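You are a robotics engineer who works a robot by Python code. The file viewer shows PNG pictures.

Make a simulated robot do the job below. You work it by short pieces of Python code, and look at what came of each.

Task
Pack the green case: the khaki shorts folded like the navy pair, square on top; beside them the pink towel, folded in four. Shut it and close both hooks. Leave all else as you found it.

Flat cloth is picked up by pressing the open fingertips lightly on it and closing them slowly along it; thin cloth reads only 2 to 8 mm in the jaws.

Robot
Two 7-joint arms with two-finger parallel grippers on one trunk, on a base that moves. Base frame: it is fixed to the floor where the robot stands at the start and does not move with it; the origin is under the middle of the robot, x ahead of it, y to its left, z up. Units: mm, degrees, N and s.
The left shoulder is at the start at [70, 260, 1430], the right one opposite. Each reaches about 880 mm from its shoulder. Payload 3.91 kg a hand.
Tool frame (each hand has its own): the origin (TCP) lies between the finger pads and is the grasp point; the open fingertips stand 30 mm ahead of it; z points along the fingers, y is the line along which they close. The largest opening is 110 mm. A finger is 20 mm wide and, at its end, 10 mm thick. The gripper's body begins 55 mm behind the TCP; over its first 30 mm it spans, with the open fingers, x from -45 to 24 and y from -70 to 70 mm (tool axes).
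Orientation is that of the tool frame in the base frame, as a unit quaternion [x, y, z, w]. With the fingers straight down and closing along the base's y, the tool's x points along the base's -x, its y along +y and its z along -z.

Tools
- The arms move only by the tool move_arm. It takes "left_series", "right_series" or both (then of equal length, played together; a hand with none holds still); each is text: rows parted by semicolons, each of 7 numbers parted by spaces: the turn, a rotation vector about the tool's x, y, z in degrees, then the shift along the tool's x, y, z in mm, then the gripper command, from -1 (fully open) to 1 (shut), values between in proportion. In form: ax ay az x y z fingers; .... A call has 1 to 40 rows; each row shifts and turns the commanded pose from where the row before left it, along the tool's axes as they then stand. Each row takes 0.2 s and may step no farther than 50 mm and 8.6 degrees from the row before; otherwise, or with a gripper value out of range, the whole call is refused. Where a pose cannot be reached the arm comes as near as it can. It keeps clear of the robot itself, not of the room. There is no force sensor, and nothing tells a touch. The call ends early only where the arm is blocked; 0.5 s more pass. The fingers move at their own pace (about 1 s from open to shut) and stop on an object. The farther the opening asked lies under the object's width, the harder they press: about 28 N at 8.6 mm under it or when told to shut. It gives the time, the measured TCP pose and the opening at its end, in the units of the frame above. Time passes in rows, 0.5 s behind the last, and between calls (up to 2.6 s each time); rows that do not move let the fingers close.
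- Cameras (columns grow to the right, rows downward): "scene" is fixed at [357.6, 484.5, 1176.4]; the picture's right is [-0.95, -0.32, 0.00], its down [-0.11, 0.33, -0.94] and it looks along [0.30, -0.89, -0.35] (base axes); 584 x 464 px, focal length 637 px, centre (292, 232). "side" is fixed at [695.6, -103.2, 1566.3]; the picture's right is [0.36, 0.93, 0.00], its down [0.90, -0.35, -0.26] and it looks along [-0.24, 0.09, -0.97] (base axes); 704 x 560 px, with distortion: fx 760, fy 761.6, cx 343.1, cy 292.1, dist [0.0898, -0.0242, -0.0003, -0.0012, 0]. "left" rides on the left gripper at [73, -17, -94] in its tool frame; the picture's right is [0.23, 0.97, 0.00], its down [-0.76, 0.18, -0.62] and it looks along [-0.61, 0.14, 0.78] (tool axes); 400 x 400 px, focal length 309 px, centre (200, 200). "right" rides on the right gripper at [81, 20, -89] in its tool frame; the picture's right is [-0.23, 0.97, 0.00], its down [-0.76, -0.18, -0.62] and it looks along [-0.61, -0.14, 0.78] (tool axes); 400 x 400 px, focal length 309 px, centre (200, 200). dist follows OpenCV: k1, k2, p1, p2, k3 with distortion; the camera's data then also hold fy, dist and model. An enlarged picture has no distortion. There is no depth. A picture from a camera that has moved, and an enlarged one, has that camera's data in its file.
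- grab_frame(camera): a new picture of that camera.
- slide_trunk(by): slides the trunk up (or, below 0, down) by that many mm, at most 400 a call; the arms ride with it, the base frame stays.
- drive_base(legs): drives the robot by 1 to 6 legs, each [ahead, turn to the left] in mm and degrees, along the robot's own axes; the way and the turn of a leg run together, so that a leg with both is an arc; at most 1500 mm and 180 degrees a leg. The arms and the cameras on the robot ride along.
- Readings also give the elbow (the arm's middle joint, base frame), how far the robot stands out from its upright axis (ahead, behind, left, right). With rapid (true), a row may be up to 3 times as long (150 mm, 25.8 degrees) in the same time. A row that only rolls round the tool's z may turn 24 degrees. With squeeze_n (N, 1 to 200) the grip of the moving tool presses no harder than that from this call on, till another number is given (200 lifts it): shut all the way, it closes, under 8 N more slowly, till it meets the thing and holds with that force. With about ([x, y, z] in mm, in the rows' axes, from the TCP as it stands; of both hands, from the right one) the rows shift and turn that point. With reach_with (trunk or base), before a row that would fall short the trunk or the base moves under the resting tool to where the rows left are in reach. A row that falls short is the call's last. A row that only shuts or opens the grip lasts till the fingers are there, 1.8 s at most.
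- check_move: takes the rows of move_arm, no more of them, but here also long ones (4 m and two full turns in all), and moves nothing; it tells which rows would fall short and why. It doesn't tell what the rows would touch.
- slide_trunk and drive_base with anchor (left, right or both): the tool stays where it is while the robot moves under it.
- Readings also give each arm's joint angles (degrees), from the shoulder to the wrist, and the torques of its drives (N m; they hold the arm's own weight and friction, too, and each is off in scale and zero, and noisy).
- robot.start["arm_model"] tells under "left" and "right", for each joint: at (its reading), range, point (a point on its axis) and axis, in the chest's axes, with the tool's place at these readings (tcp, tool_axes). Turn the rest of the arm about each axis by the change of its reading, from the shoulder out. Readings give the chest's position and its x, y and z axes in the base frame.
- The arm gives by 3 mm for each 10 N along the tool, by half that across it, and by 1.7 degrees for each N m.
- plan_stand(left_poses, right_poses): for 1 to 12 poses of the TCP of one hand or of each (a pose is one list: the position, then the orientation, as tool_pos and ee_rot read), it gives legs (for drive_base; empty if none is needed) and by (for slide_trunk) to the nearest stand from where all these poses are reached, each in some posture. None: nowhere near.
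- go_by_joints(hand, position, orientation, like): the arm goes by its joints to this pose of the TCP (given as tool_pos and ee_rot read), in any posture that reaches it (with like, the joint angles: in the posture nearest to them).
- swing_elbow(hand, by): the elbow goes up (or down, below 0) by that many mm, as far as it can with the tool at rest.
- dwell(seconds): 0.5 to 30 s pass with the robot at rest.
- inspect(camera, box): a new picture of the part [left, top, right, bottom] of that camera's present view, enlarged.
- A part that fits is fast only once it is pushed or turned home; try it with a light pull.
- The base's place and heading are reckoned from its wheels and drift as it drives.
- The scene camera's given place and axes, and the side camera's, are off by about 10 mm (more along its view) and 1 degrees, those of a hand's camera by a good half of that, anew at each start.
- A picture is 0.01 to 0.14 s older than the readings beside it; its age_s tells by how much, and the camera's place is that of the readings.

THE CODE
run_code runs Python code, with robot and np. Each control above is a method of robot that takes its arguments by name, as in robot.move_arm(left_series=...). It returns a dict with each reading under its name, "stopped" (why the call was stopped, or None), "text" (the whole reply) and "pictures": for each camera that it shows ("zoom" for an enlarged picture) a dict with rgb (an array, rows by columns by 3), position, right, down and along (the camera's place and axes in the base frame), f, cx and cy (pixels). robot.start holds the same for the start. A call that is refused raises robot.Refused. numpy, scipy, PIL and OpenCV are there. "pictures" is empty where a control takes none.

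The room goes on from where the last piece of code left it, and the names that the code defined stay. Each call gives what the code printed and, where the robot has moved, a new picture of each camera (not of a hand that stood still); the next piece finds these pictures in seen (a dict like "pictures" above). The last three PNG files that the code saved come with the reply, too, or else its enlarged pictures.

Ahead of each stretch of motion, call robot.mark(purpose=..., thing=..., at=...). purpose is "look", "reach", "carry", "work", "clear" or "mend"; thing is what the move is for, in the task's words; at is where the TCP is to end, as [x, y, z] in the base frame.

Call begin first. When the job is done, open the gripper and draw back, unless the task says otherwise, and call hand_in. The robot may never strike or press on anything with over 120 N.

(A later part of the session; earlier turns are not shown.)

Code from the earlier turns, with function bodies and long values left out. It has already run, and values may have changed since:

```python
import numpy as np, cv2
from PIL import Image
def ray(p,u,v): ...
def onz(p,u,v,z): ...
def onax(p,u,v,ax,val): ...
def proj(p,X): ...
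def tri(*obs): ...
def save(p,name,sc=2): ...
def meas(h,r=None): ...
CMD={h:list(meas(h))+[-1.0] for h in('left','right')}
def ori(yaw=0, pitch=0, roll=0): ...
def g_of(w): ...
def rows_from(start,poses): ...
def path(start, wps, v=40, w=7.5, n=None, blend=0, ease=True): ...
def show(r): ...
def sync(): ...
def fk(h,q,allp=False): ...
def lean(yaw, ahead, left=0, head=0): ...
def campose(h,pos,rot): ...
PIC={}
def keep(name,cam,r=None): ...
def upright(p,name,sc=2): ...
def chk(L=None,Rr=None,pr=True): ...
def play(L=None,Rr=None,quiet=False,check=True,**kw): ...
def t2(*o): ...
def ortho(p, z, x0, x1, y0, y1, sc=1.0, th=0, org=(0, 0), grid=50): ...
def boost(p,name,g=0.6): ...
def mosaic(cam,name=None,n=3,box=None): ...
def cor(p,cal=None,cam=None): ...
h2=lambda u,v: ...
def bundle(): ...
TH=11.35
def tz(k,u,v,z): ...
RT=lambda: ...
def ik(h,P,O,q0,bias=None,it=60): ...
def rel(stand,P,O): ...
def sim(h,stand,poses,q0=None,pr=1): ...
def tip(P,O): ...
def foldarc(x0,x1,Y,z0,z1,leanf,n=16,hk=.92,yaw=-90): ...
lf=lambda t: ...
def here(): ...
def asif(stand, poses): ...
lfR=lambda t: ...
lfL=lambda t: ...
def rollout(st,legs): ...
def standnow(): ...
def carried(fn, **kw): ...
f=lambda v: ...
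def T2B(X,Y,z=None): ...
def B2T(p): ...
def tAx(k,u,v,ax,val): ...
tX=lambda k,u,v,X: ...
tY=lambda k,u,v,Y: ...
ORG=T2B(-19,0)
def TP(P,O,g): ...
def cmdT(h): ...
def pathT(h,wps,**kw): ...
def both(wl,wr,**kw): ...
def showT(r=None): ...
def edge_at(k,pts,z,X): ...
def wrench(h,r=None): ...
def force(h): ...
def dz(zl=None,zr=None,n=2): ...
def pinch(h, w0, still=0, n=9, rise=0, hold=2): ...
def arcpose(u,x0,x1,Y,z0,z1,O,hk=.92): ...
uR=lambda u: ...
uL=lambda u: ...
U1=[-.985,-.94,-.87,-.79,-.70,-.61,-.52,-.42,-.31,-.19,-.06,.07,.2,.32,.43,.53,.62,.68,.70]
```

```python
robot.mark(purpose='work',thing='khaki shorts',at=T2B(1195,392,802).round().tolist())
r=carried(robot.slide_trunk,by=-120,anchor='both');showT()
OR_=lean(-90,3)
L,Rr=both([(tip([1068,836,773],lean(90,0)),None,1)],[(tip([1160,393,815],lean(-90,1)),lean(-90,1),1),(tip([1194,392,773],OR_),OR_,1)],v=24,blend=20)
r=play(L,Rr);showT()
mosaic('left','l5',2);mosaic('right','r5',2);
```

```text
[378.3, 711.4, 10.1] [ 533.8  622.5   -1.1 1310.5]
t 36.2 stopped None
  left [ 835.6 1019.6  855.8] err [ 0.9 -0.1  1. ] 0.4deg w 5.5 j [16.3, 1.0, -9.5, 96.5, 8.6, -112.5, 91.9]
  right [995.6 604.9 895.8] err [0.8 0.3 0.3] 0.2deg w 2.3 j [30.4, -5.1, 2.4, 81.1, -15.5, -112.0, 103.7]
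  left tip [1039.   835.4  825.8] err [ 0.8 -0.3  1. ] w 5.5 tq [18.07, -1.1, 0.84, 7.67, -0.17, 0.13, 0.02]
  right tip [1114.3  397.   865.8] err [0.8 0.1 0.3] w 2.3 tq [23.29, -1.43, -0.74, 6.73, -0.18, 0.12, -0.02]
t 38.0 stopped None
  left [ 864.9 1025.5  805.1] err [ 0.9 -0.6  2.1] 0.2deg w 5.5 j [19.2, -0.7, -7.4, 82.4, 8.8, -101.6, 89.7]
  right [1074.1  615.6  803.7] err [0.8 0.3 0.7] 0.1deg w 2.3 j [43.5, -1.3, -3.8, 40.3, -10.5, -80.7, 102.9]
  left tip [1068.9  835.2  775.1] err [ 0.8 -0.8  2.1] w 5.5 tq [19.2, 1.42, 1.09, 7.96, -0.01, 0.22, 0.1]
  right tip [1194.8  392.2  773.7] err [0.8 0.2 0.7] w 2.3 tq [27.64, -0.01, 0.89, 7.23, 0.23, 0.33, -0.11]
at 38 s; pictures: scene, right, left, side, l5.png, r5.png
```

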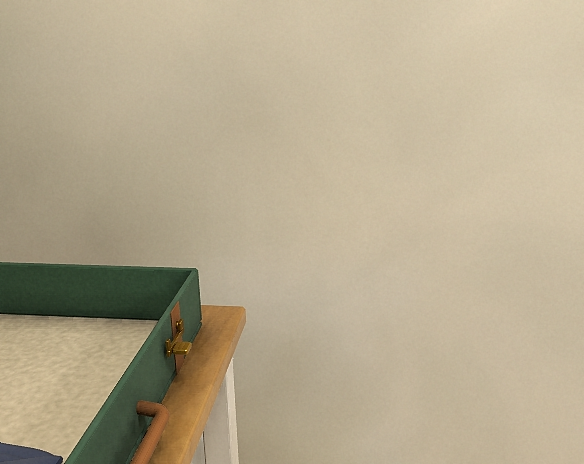

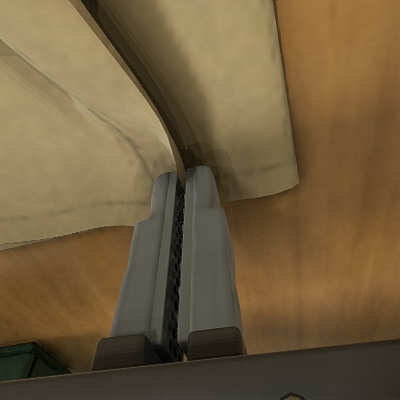

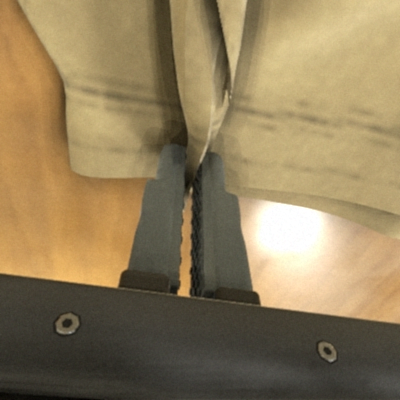

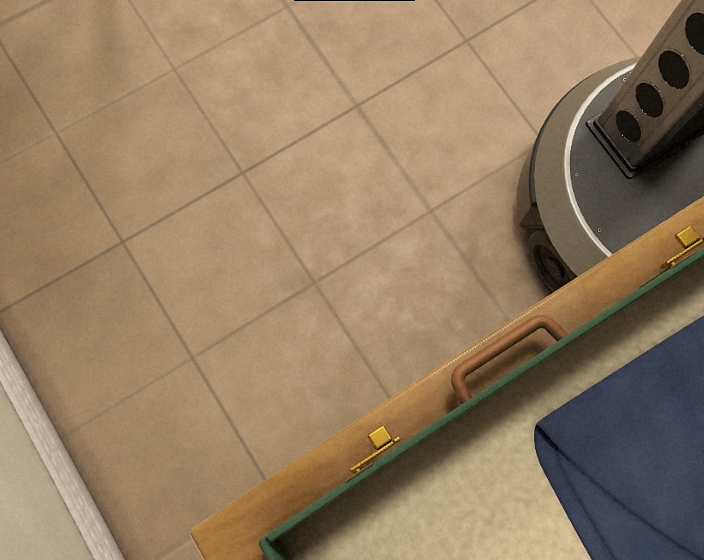

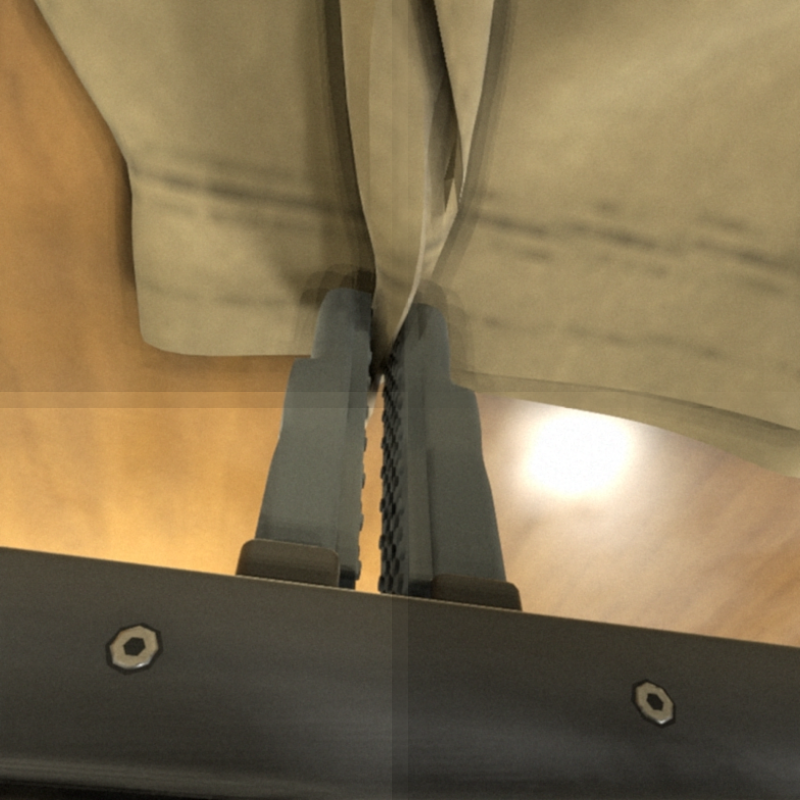

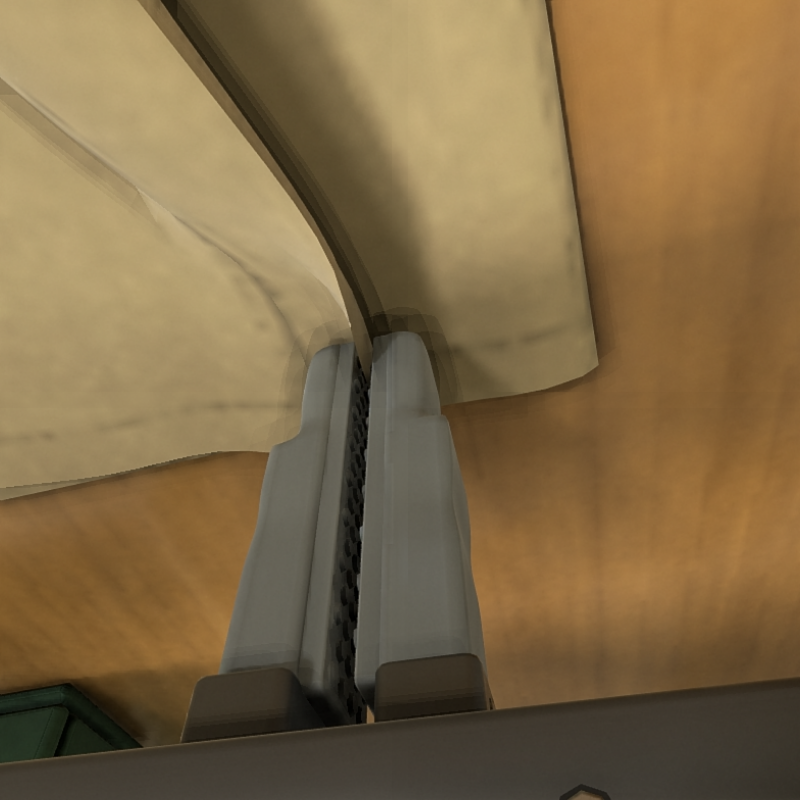

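```python
def nearpose(X,Y,z,yaw,ln,w):
    # pose with the near finger's inner tip edge at X and its lowest point at z
    O=lean(yaw,ln);f=np.array([np.cos(np.radians(ln)),0,np.sin(np.radians(ln))])
    return (tip(np.array([X,Y,z+max(0,8*np.sin(np.radians(ln)))])+f*w/2,O),O,g_of(w))
Rr=[nearpose(1194,392,773,-90,3,8),nearpose(1195,392,772,-90,5,18),nearpose(1203,392,770,-90,8,24),nearpose(1215,392,770,-90,12,24),nearpose(1228,392,770,-90,16,24),nearpose(1241,392,770,-90,20,24),nearpose(1254,392,773,-90,24,24),nearpose(1262,395,790,-90,27,24),nearpose(1262,402,820,-90,28,24),nearpose(1255,410,850,-90,28,24),nearpose(1250,415,865,-90,28,24)]
L=[nearpose(1066,836,774,90,0,10),nearpose(1067,836,773,90,0,18),nearpose(1076,836,771,90,0,24),nearpose(1089,836,770,90,1,24),nearpose(1103,836,770,90,2,24),nearpose(1117,836,770,90,4,24),nearpose(1131,836,773,90,6,24),nearpose(1139,836,790,90,9,24),nearpose(1139,832,820,90,12,24),nearpose(1132,826,850,90,14,24),nearpose(1127,822,865,90,15,24)]
r=play([TP(*p) for p in L],[TP(*p) for p in Rr]);showT()
mosaic('left','l6',2);mosaic('right','r6',2);
```

```text
t 40.9 stopped None
  left [ 928.8 1024.3  900.1] err [ 0.5 -0.4  0.9] 0.2deg w 23.4 j [24.7, 0.5, -11.8, 91.2, 11.6, -100.7, 91.2]
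  right [1122.6  648.   900.4] err [ 0.8 -0.5 -0.5] 0.1deg w 23.7 j [37.7, -0.5, -9.9, 66.0, -6.7, -75.5, 105.1]
  left tip [1139.1  821.5  871.1] err [ 0.4 -0.5  0.9] w 23.4 tq [22.26, -2.07, 1.27, 8.01, -0.04, 0.22, 0.13]
  right tip [1261.2  414.4  873.9] err [ 0.7 -0.6 -0.5] w 23.7 tq [26.46, -2.18, 1.37, 6.93, 0.08, 0.59, 0.0]
at 41 s; pictures: scene, right, left, side, l6.png, r6.png
```

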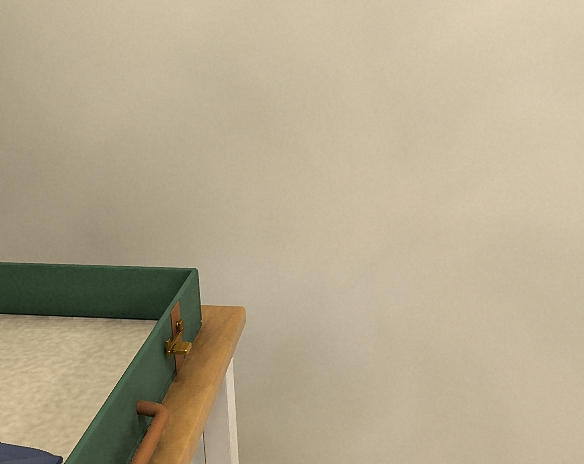

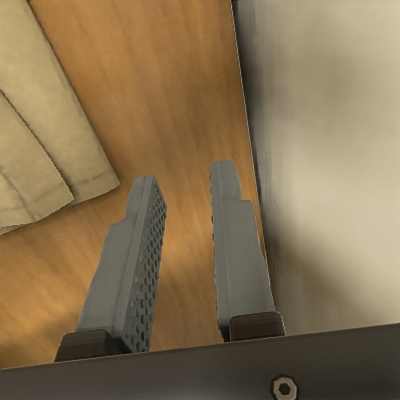

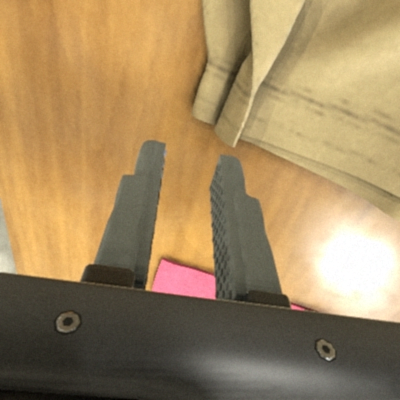

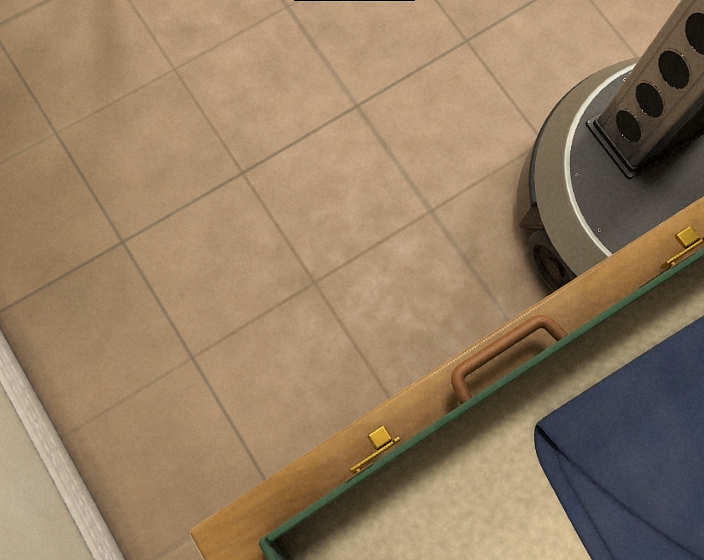

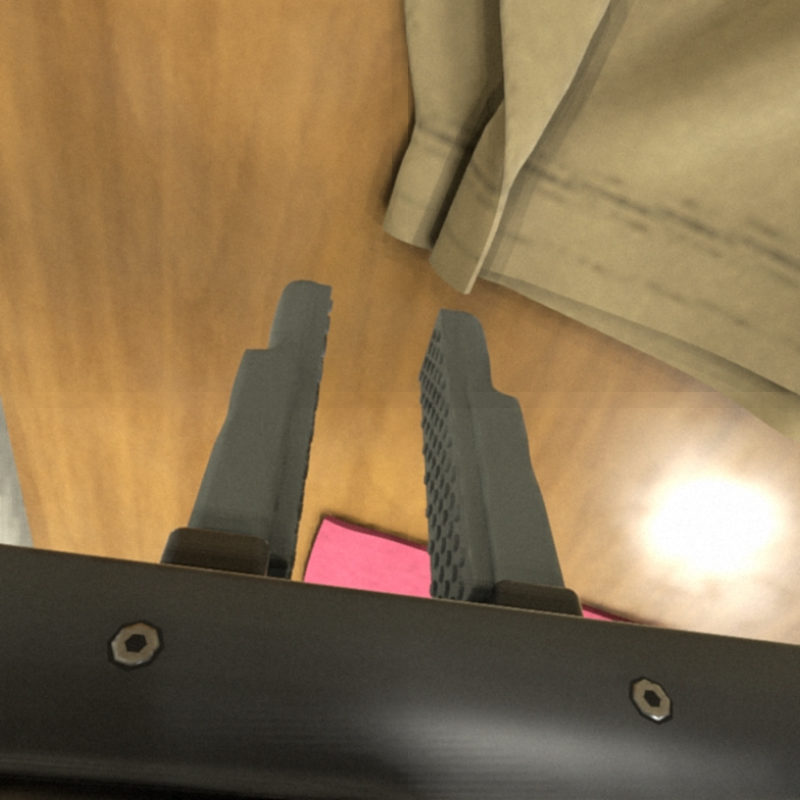

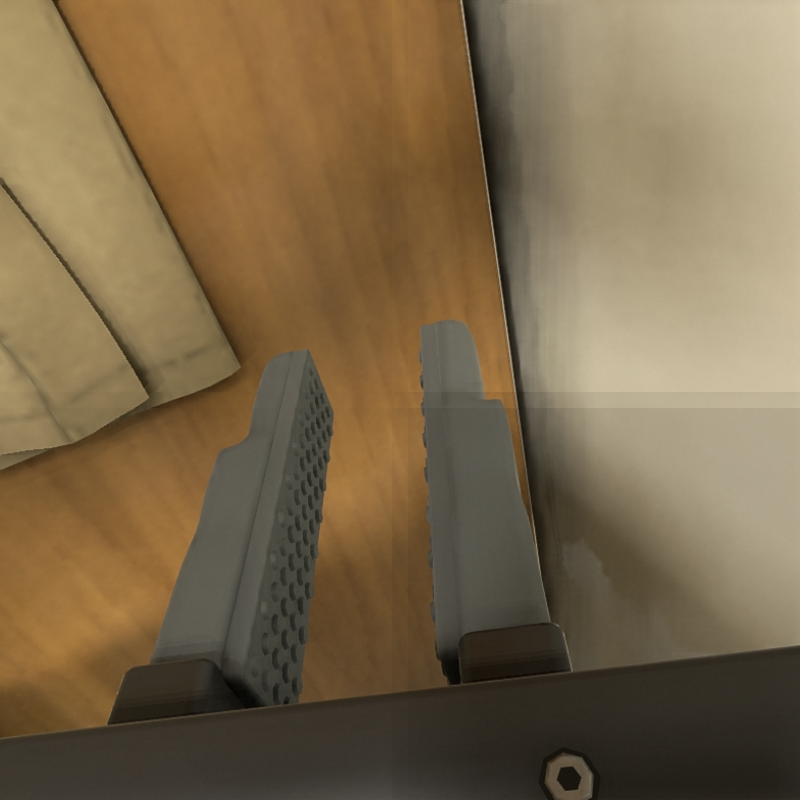

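```python
print('R crease',[tz('r6',u,v,770) for u,v in[(148,398),(90,300),(0,178)]],'free',[tz('r6',u,v,771) for u,v in[(72,441),(30,385),(0,338)]],'bottom',tz('r6',240,368,763),tz('r6',62,0,763))
print('L crease',[tz('l6',u,v,772) for u,v in[(432,258),(480,140),(503,90),(498,0)]],'free',[tz('l6',u,v,z) for u,v,z in[(468,292,785),(507,190,782),(550,115,775),(610,0,773)]],'bottom',tz('l6',385,229,763),tz('l6',404,0,763),'waist top',tz('l6',799,393,775),tz('l6',799,440,763))
```

```text
R crease [array([1205.7,  376.8,  770. ]), array([1206.4,  418.4,  770. ]), array([1203. ,  460.5,  770. ])] free [array([1176.2,  374.6,  771. ]), array([1176.3,  400.3,  771. ]), array([1177.6,  418.6,  771. ])] bottom [1240.7  367.8  763. ] [1240.5  495.1  763. ]
L crease [array([1141.2,  845.3,  772. ]), array([1136.5,  799.3,  772. ]), array([1134. ,  782.8,  772. ]), array([1143.4,  760.1,  772. ])] free [array([1123.7,  847.5,  785. ]), array([1122.3,  809.1,  782. ]), array([1117.2,  785. ,  775. ]), array([1112.2,  752.2,  773. ])] bottom [1163.3  844.2  763. ] [1173.6  768.1  763. ] waist top [996.8 848.4 775. ] [977.6 873.8 763. ]
at 41 s; pictures: none, as the robot has not moved
```

```python
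print('towel',tz('l6',325,517,764))
def cover(h,P,O,z=765):
    c=campose(h,T2B(*P),RT()*O);return B2T(c['position']),[B2T(onz(c,u,v,z))[:2].round() for u,v in([(0,0),(400,0),(200,140),(0,275),(400,315)] if h=='left' else [(0,0),(400,0),(200,160),(0,370),(400,325)])]
for P,O in[([1010,830,930],lean(-90,22,-5)),([1000,800,940],lean(-70,25,-5)),([980,780,950],lean(-60,28,0))]:
    L=pathT('left',[([1080,820,905],lean(0,22),-.3),(P,O,-1)],w=8.2);chk(L);print(len(L),cover('left',P,O))
```

```text
towel [1160.3 1020.2  764. ]
every row is in reach
23 (array([ 958.8,  909.3, 1003.7]), [array([937., 840.]), array([1254.,  897.]), array([1097.,  742.]), array([894., 550.]), array([2787., -506.])])
every row is in reach
21 (array([ 923.1,  867.9, 1001.8]), [array([936., 760.]), array([1221.,  919.]), array([1140.,  707.]), array([1003.,  373.]), array([15189., -4196.])])
left hand would fall short: row 16, 17, 18, 19, 20 (row 16: the arm would meet the robot's body; short by 15.0 mm and 8.0 degrees; another posture of the arm reaches the last pose; with reach_with the robot looks for a place from which the rows are in reach)
20 (array([ 890.7,  834.2, 1008.6]), [array([932., 729.]), array([1215.,  944.]), array([1158.,  704.]), array([1064.,  345.]), array([-8414.,  2555.])])
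at 41 s; pictures: scene, side
```

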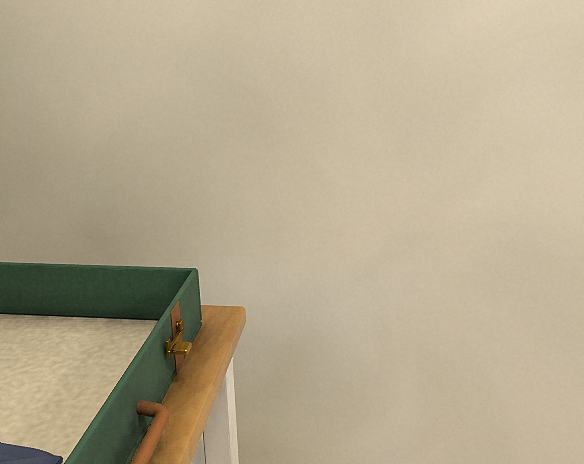

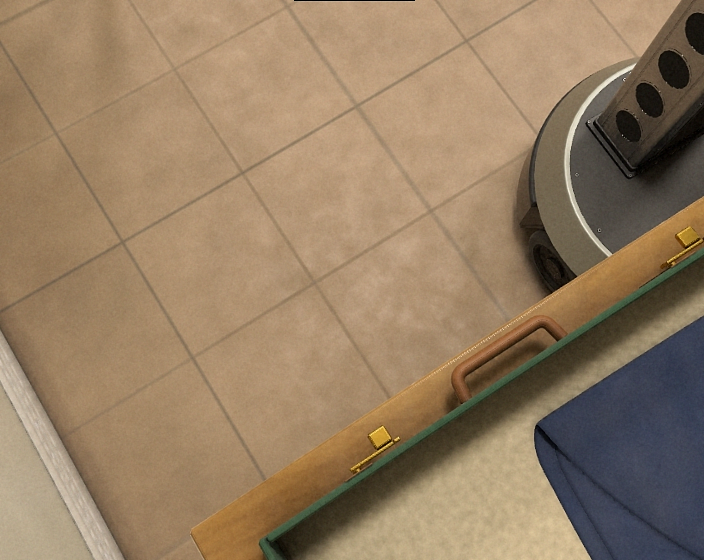

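```python
P,O=[1020,835,935],lean(-85,20,-12);print(cover('left',P,O))
robot.mark(purpose='mend',thing='khaki shorts',at=T2B(*P).round().tolist())
r=play(pathT('left',[([1085,825,910],lean(0,22,-4),-.3),(P,O,-1)],w=8.2))
mosaic('left','l7',3);Image.fromarray(ortho(cor('l7'),767,850,1350,300,950,1.5,TH,ORG)).save('o1.png')
```

```text
(array([965.7, 920.9, 998.5]), [array([939., 810.]), array([1233.,  895.]), array([1117.,  715.]), array([906., 403.]), array([ 4784., -1661.])])
t 46.3 stopped None
  left [ 817.5 1016.2  935.4] err [0.4 0.5 0.4] 0.3deg w 108.4 j [9.0, -9.5, 5.3, 120.5, 8.2, -109.1, -94.5]
  right [1122.5  648.1  900.6] err [ 0.7 -0.4 -0.3] 0.1deg w 23.7 j [37.7, -0.5, -9.9, 65.9, -6.7, -75.4, 105.1]
at 46 s; pictures: scene, left, side, l7.png, o1.png
```

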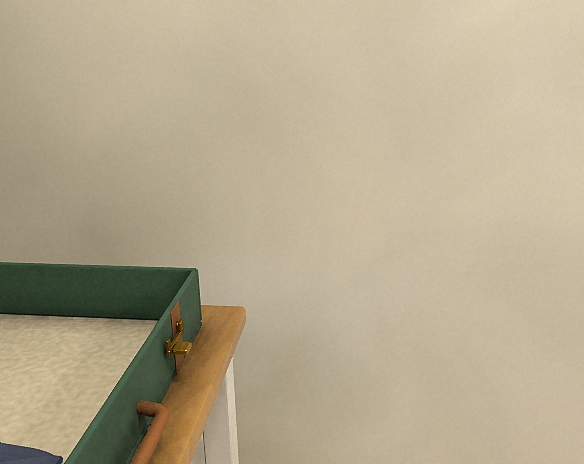

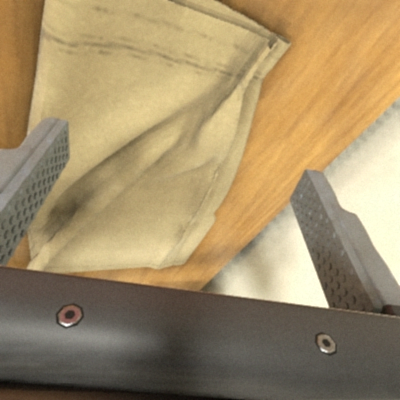

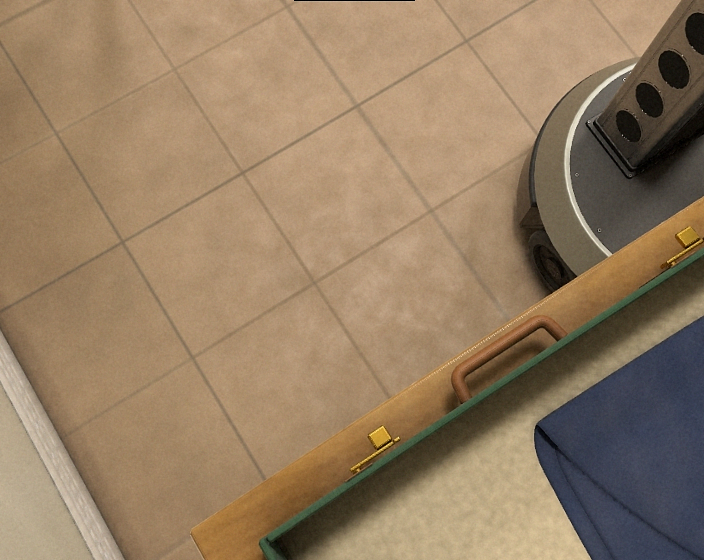

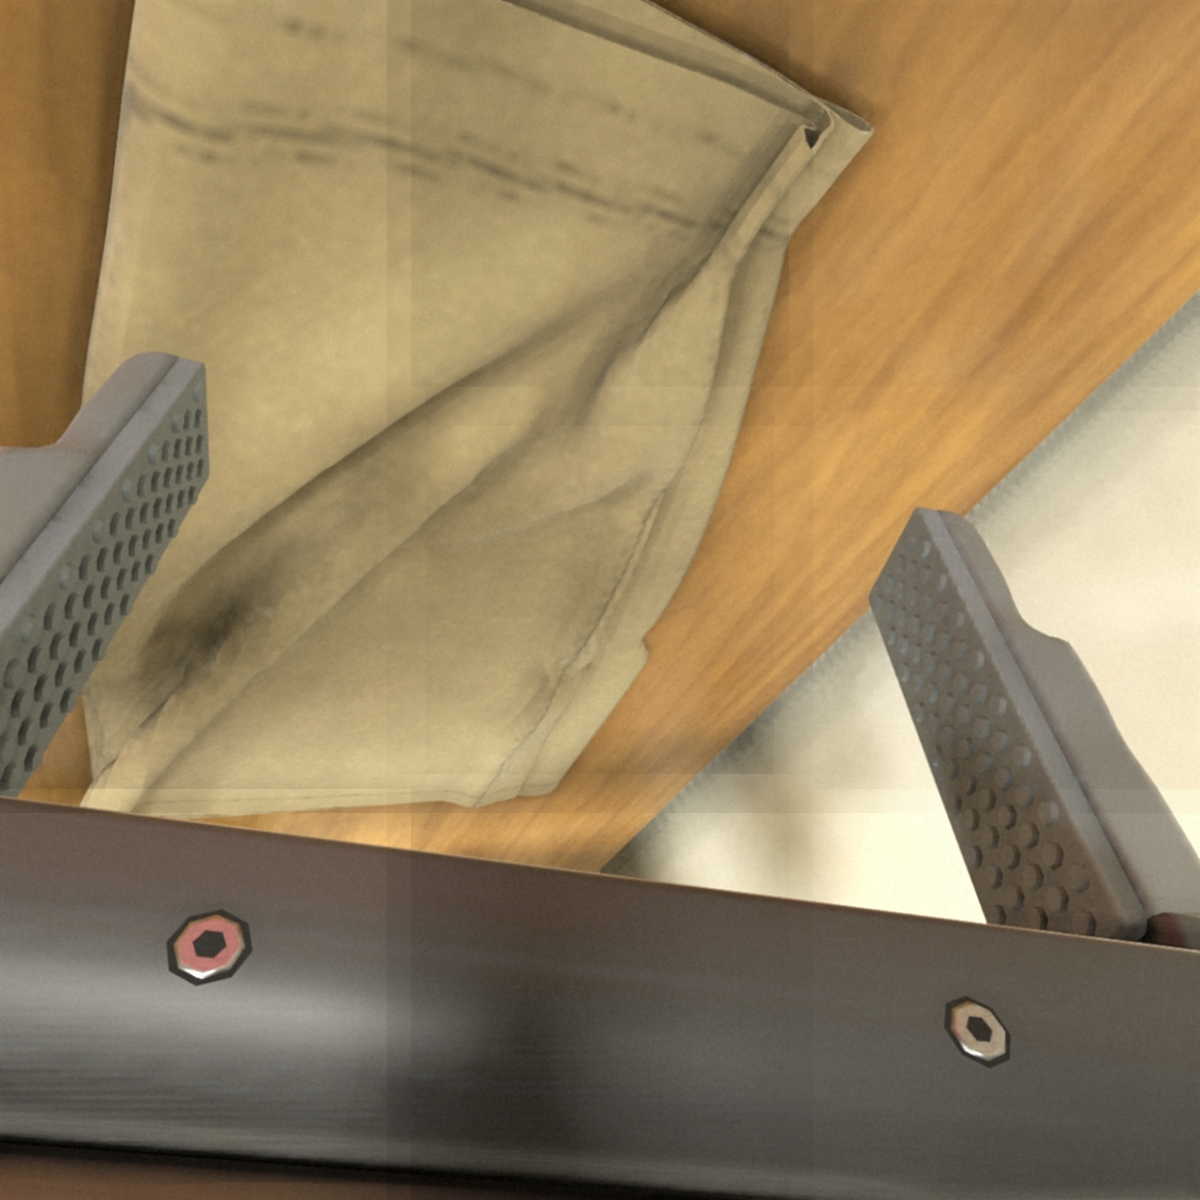

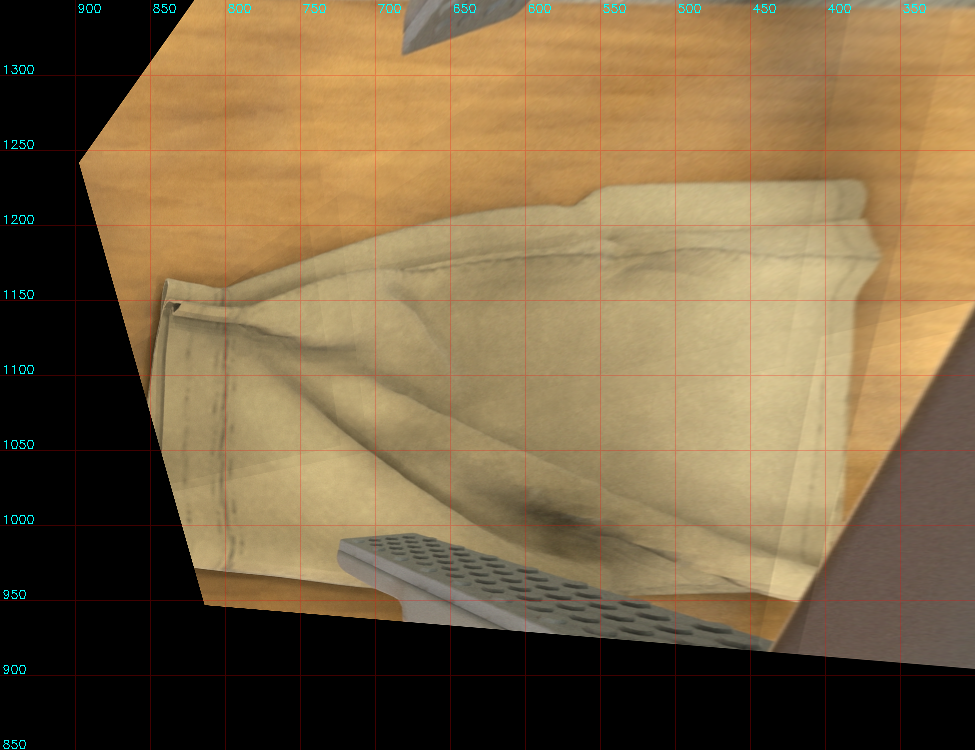

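```python
def zoom(cam,box,name=None):
    z=robot.inspect(camera=cam,box=box)['pictures']['zoom'];z=dict(z,cam=cam)
    if name: PIC[name]=z
    return z
def contrast(a,lo=1,hi=99.5):
    a=np.asarray(a).astype(float);l,h=np.percentile(a,[lo,hi]);return np.clip((a-l)/(h-l)*255,0,255).astype(np.uint8)
def sheet(cam,boxes,name,cols=3,sc=1.25):
    ims=[cv2.resize(contrast(zoom(cam,b,name+str(i))['rgb']),None,fx=sc,fy=sc,interpolation=cv2.INTER_CUBIC) for i,b in enumerate(boxes)]
    H=max(i.shape[0] for i in ims);W=max(i.shape[1] for i in ims)
    ims=[np.pad(i,((0,H-i.shape[0]),(0,W-i.shape[1]),(0,0))) for i in ims]
    while len(ims)%cols: ims.append(ims[0]*0)
    Image.fromarray(np.vstack([np.hstack(ims[i:i+cols]) for i in range(0,len(ims),cols)])).save(name+'.png')
sheet('left',[[230,20,297,87],[190,75,265,150],[165,145,240,220],[135,205,205,275],[15,200,90,275],[60,130,160,230]],'s1')
sheet('right',[[0,150,90,240],[0,70,90,160]],'s2',2)
```

```text
at 46 s; pictures: s1.png, s2.png
```

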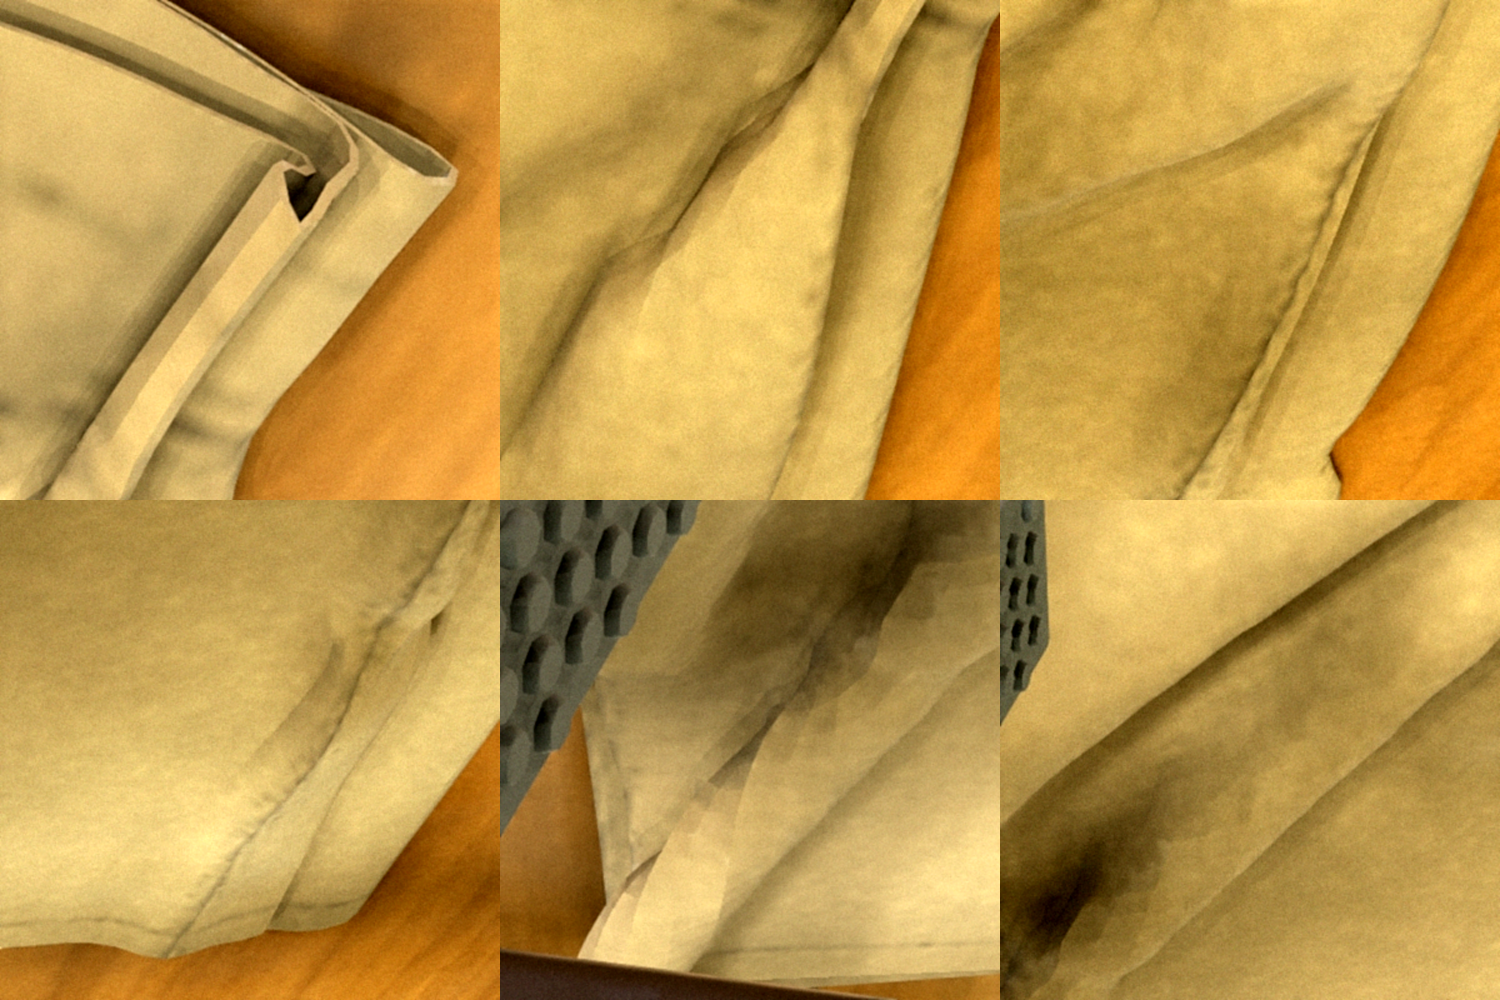

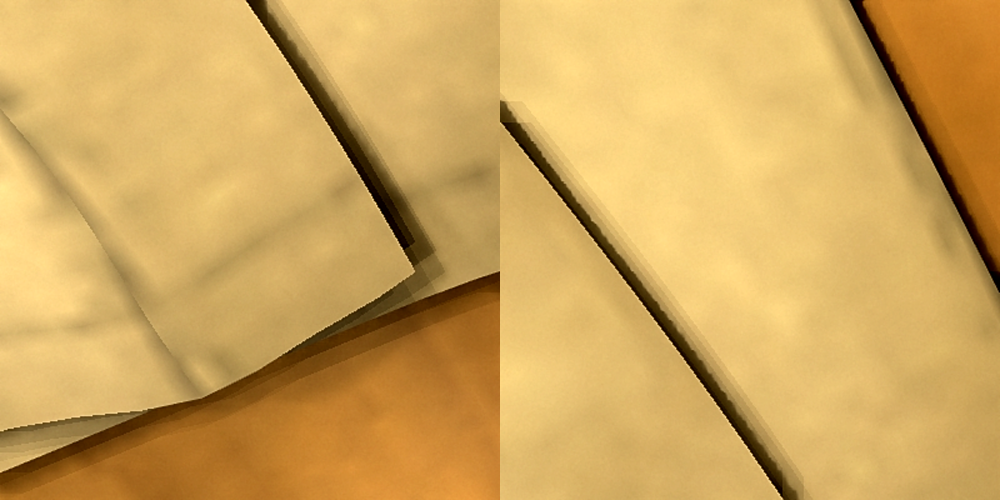

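```python
O=ori(-18,8)
robot.mark(purpose='mend',thing='khaki shorts',at=T2B(958,779,795).round().tolist())
L=pathT('left',[(tip([1000,780,830],lean(-35,14)),lean(-35,14),g_of(80)),(tip([995,765,775],O),O,g_of(80))],v=30,blend=20)
L+=[TP(tip([995,765,z],O),O,g_of(80)) for z in(769,766)]
r=play(L);showT()
```

```text
left hand would fall short: row 7, 8 (row 7: the arm would meet the robot's body; short by 16.0 mm and 7.0 degrees; another posture of the arm reaches the last pose; with reach_with the robot looks for a place from which the rows are in reach)
Traceback (most recent call last):
  File "code37", line 6, in <module>
    r=play(L);showT()
  File "code8", line 15, in play
    if check and not chk(l,rr,False): raise RuntimeError('not in reach; nothing moved')
                                      ^^^^^^^^^^^^^^^^^^^^^^^^^^^^^^^^^^^^^^^^^^^^^^^^^
RuntimeError: not in reach; nothing moved
at 46 s; pictures: scene, side
```

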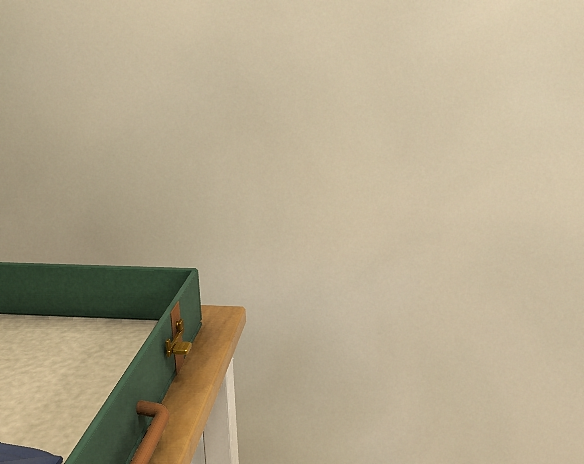

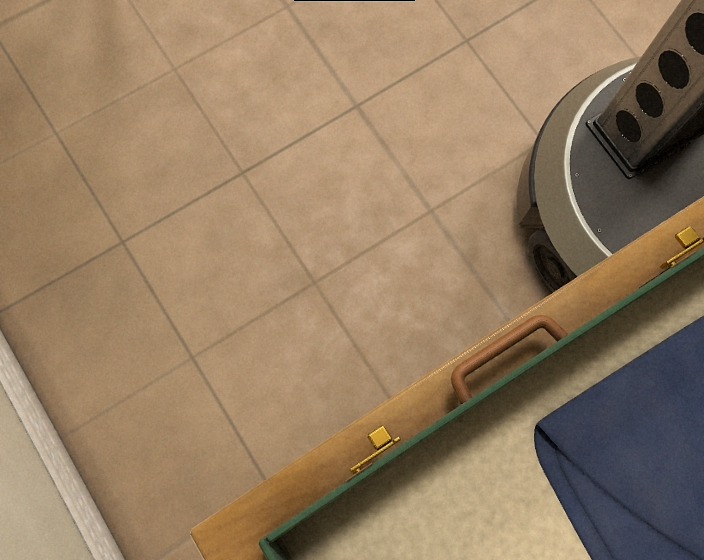

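```python
O=ori(-18,18)
L=pathT('left',[(tip([1005,785,815],lean(-40,22)),lean(-40,22),g_of(80)),(tip([995,765,778],O),O,g_of(80))],v=30,blend=20)
L+=[TP(tip([995,765,z],O),O,g_of(80)) for z in(771,768)]
r=play(L);showT()
```

```text
t 49.3 stopped None
  left [798.2 943.  797.7] err [ 1.  -0.2  1.2] 0.2deg w 80.3 j [-0.1, -0.5, -19.1, 104.5, 18.3, -86.2, -16.2]
  right [1122.4  648.   900.5] err [ 0.6 -0.5 -0.4] 0.1deg w 23.7 j [37.7, -0.5, -9.9, 65.9, -6.7, -75.4, 105.1]
  left tip [996.  764.6 769.2] err [ 1.  -0.4  1.2] w 80.3 tq [11.03, -2.4, 0.44, 7.96, 0.0, 0.26, 0.13]
  right tip [1261.   414.4  874. ] err [ 0.5 -0.6 -0.4] w 23.7 tq [25.47, -1.97, 0.86, 7.53, 0.11, 0.61, 0.04]
at 49 s; pictures: scene, left, side
```

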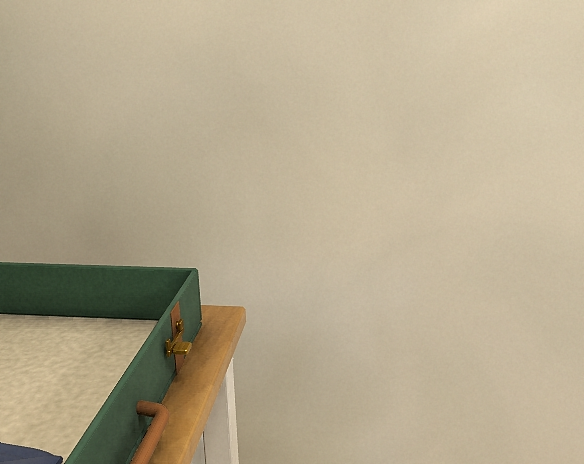

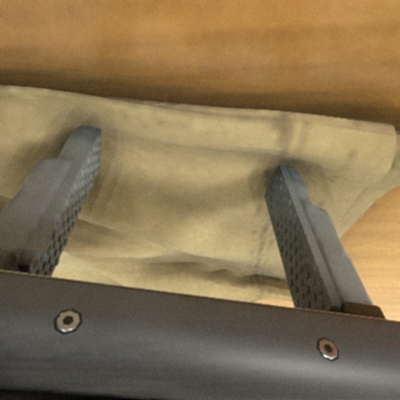

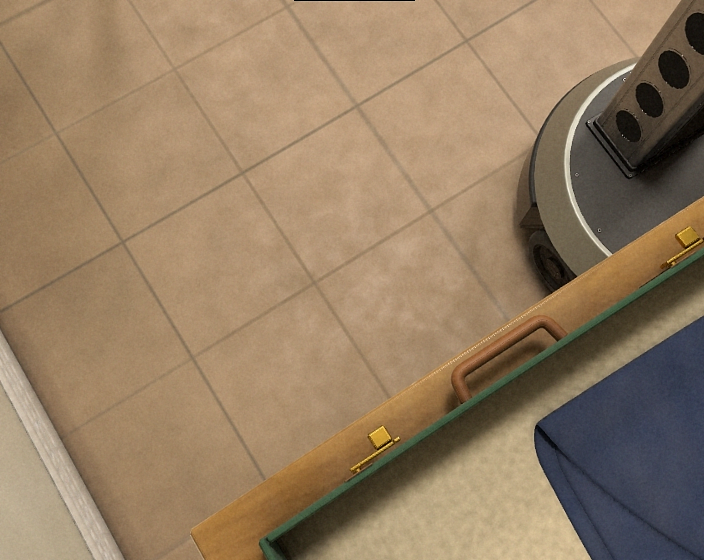

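```python
L=[TP(tip([995,765,766.5],O),O,g_of(80))]
for t in np.linspace(0,1,6)[1:]:
    Oi=ori(-18+5*t,18);L.append(TP(tip([995-37*t,765+11*t,766.5],Oi),Oi,g_of(80)))
O2=lean(-45,27,-12)
L+=path(list(L[-1]),[TP(tip([958,776,795],lean(-18,22)),lean(-18,22),-.6),TP([950,740,900],O2,-1)],v=35,blend=15)
r=play(L);mosaic('left','l8',3);Image.fromarray(ortho(cor('l8'),767,850,1350,300,950,1.5,TH,ORG)).save('o1.png')
```

```text
t 52.5 stopped None
  left [768.1 908.7 900.8] err [ 0.9 -0.1  0.8] 0.2deg w 110.0 j [0.6, 11.3, -35.7, 126.7, 21.7, -92.5, -23.8]
  right [1122.4  648.2  900.6] err [ 0.6 -0.3 -0.3] 0.1deg w 23.7 j [37.7, -0.5, -9.9, 65.9, -6.7, -75.4, 105.1]
at 52 s; pictures: scene, left, side, l8.png, o1.png
```

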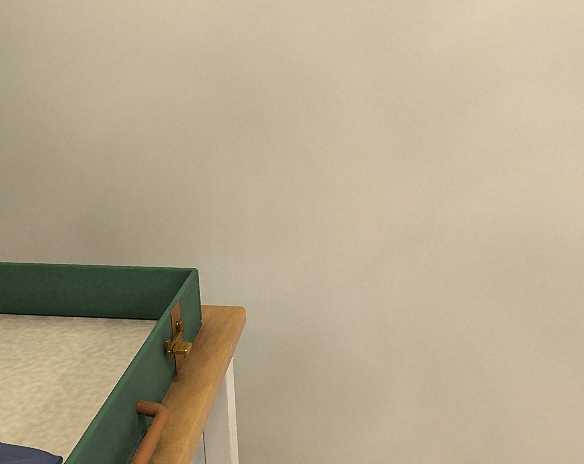

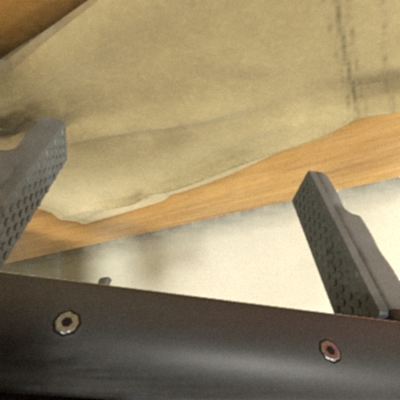

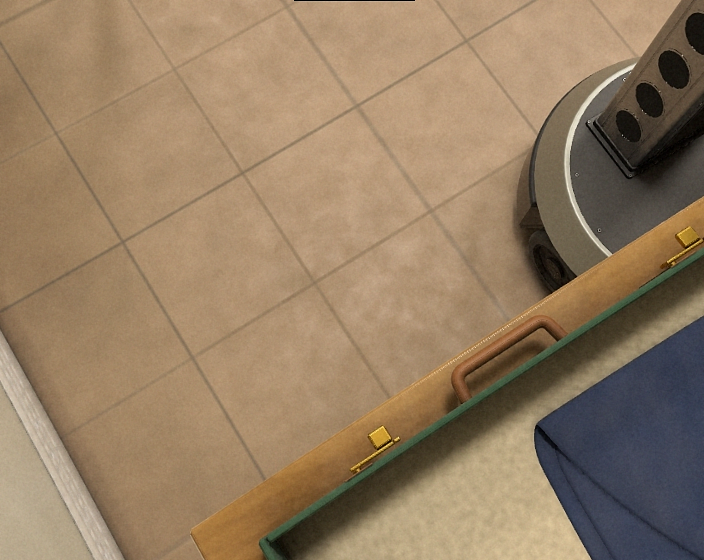

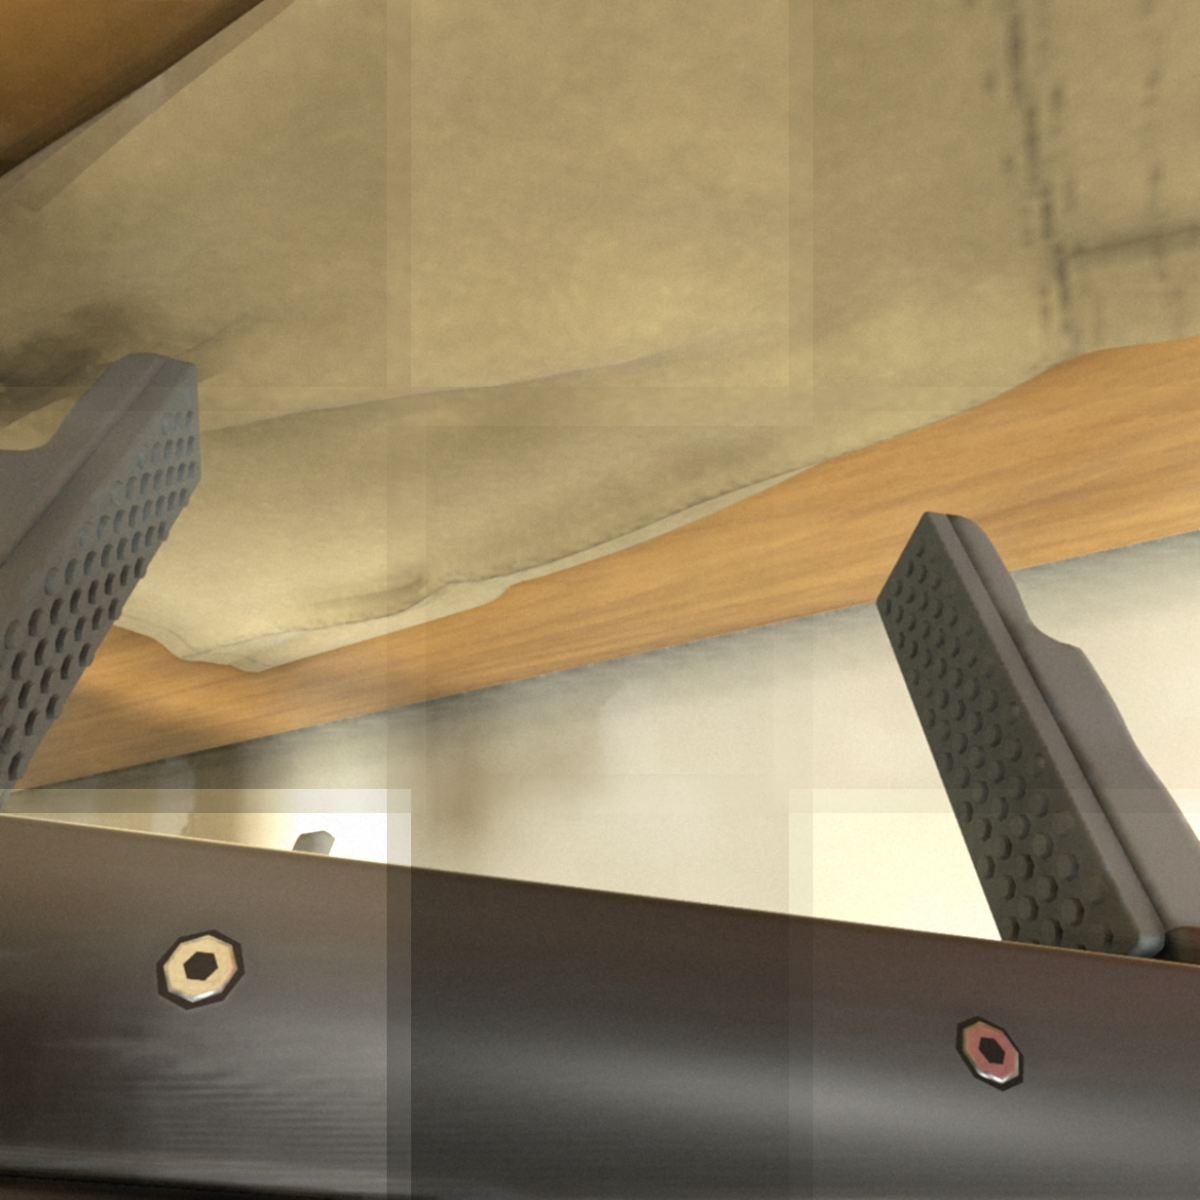

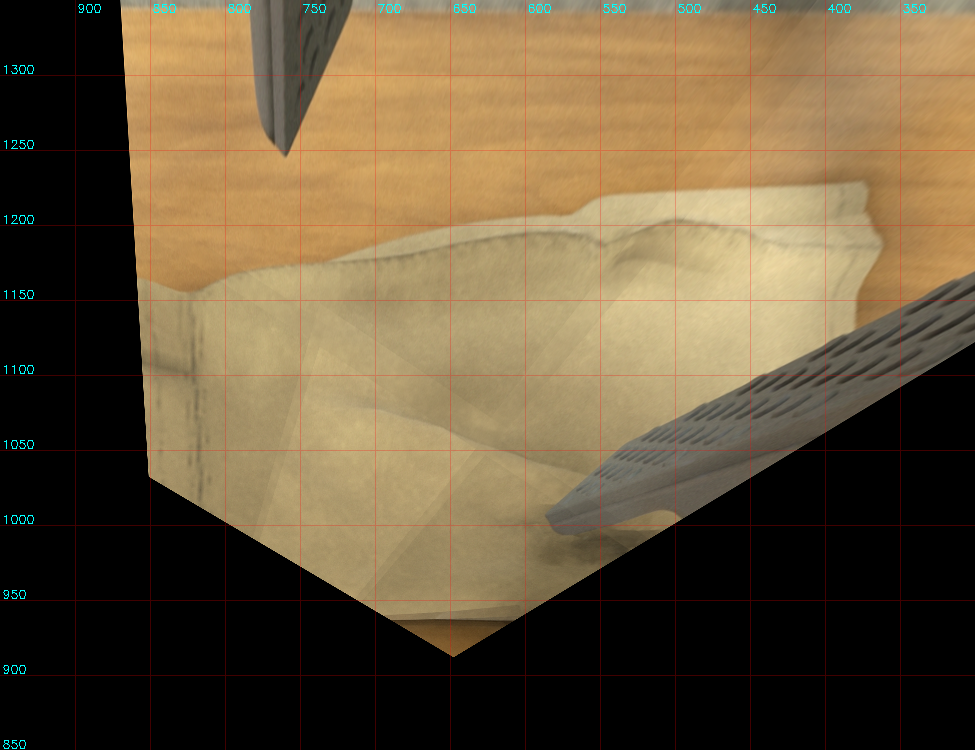

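```python
P,O=[1105,520,935],lean(-90,14,-4);print(cover('right',P,O))
robot.mark(purpose='reach',thing='khaki shorts',at=T2B(*P).round().tolist())
r=play(Rr=pathT('right',[(P,O,-1)],v=35));mosaic('right','r8',3);Image.fromarray(ortho(cor('r8'),767,850,1350,300,700,1.8,TH,ORG)).save('o1.png')
```

```text
(array([1103.1,  606.3, 1019.6]), [array([1035.,  595.]), array([1329.,  521.]), array([1132.,  432.]), array([775., 197.]), array([1505., -214.])])
t 54.3 stopped None
  left [768.2 908.6 900.8] err [ 1.  -0.2  0.8] 0.2deg w 110.0 j [0.7, 11.3, -35.7, 126.7, 21.7, -92.5, -23.7]
  right [962.8 723.4 934.6] err [ 0.4 -0.2 -0.4] 0.1deg w 110.0 j [29.3, -4.0, -26.7, 91.4, 0.1, -108.2, 114.6]
at 54 s; pictures: scene, right, side, r8.png, o1.png
```

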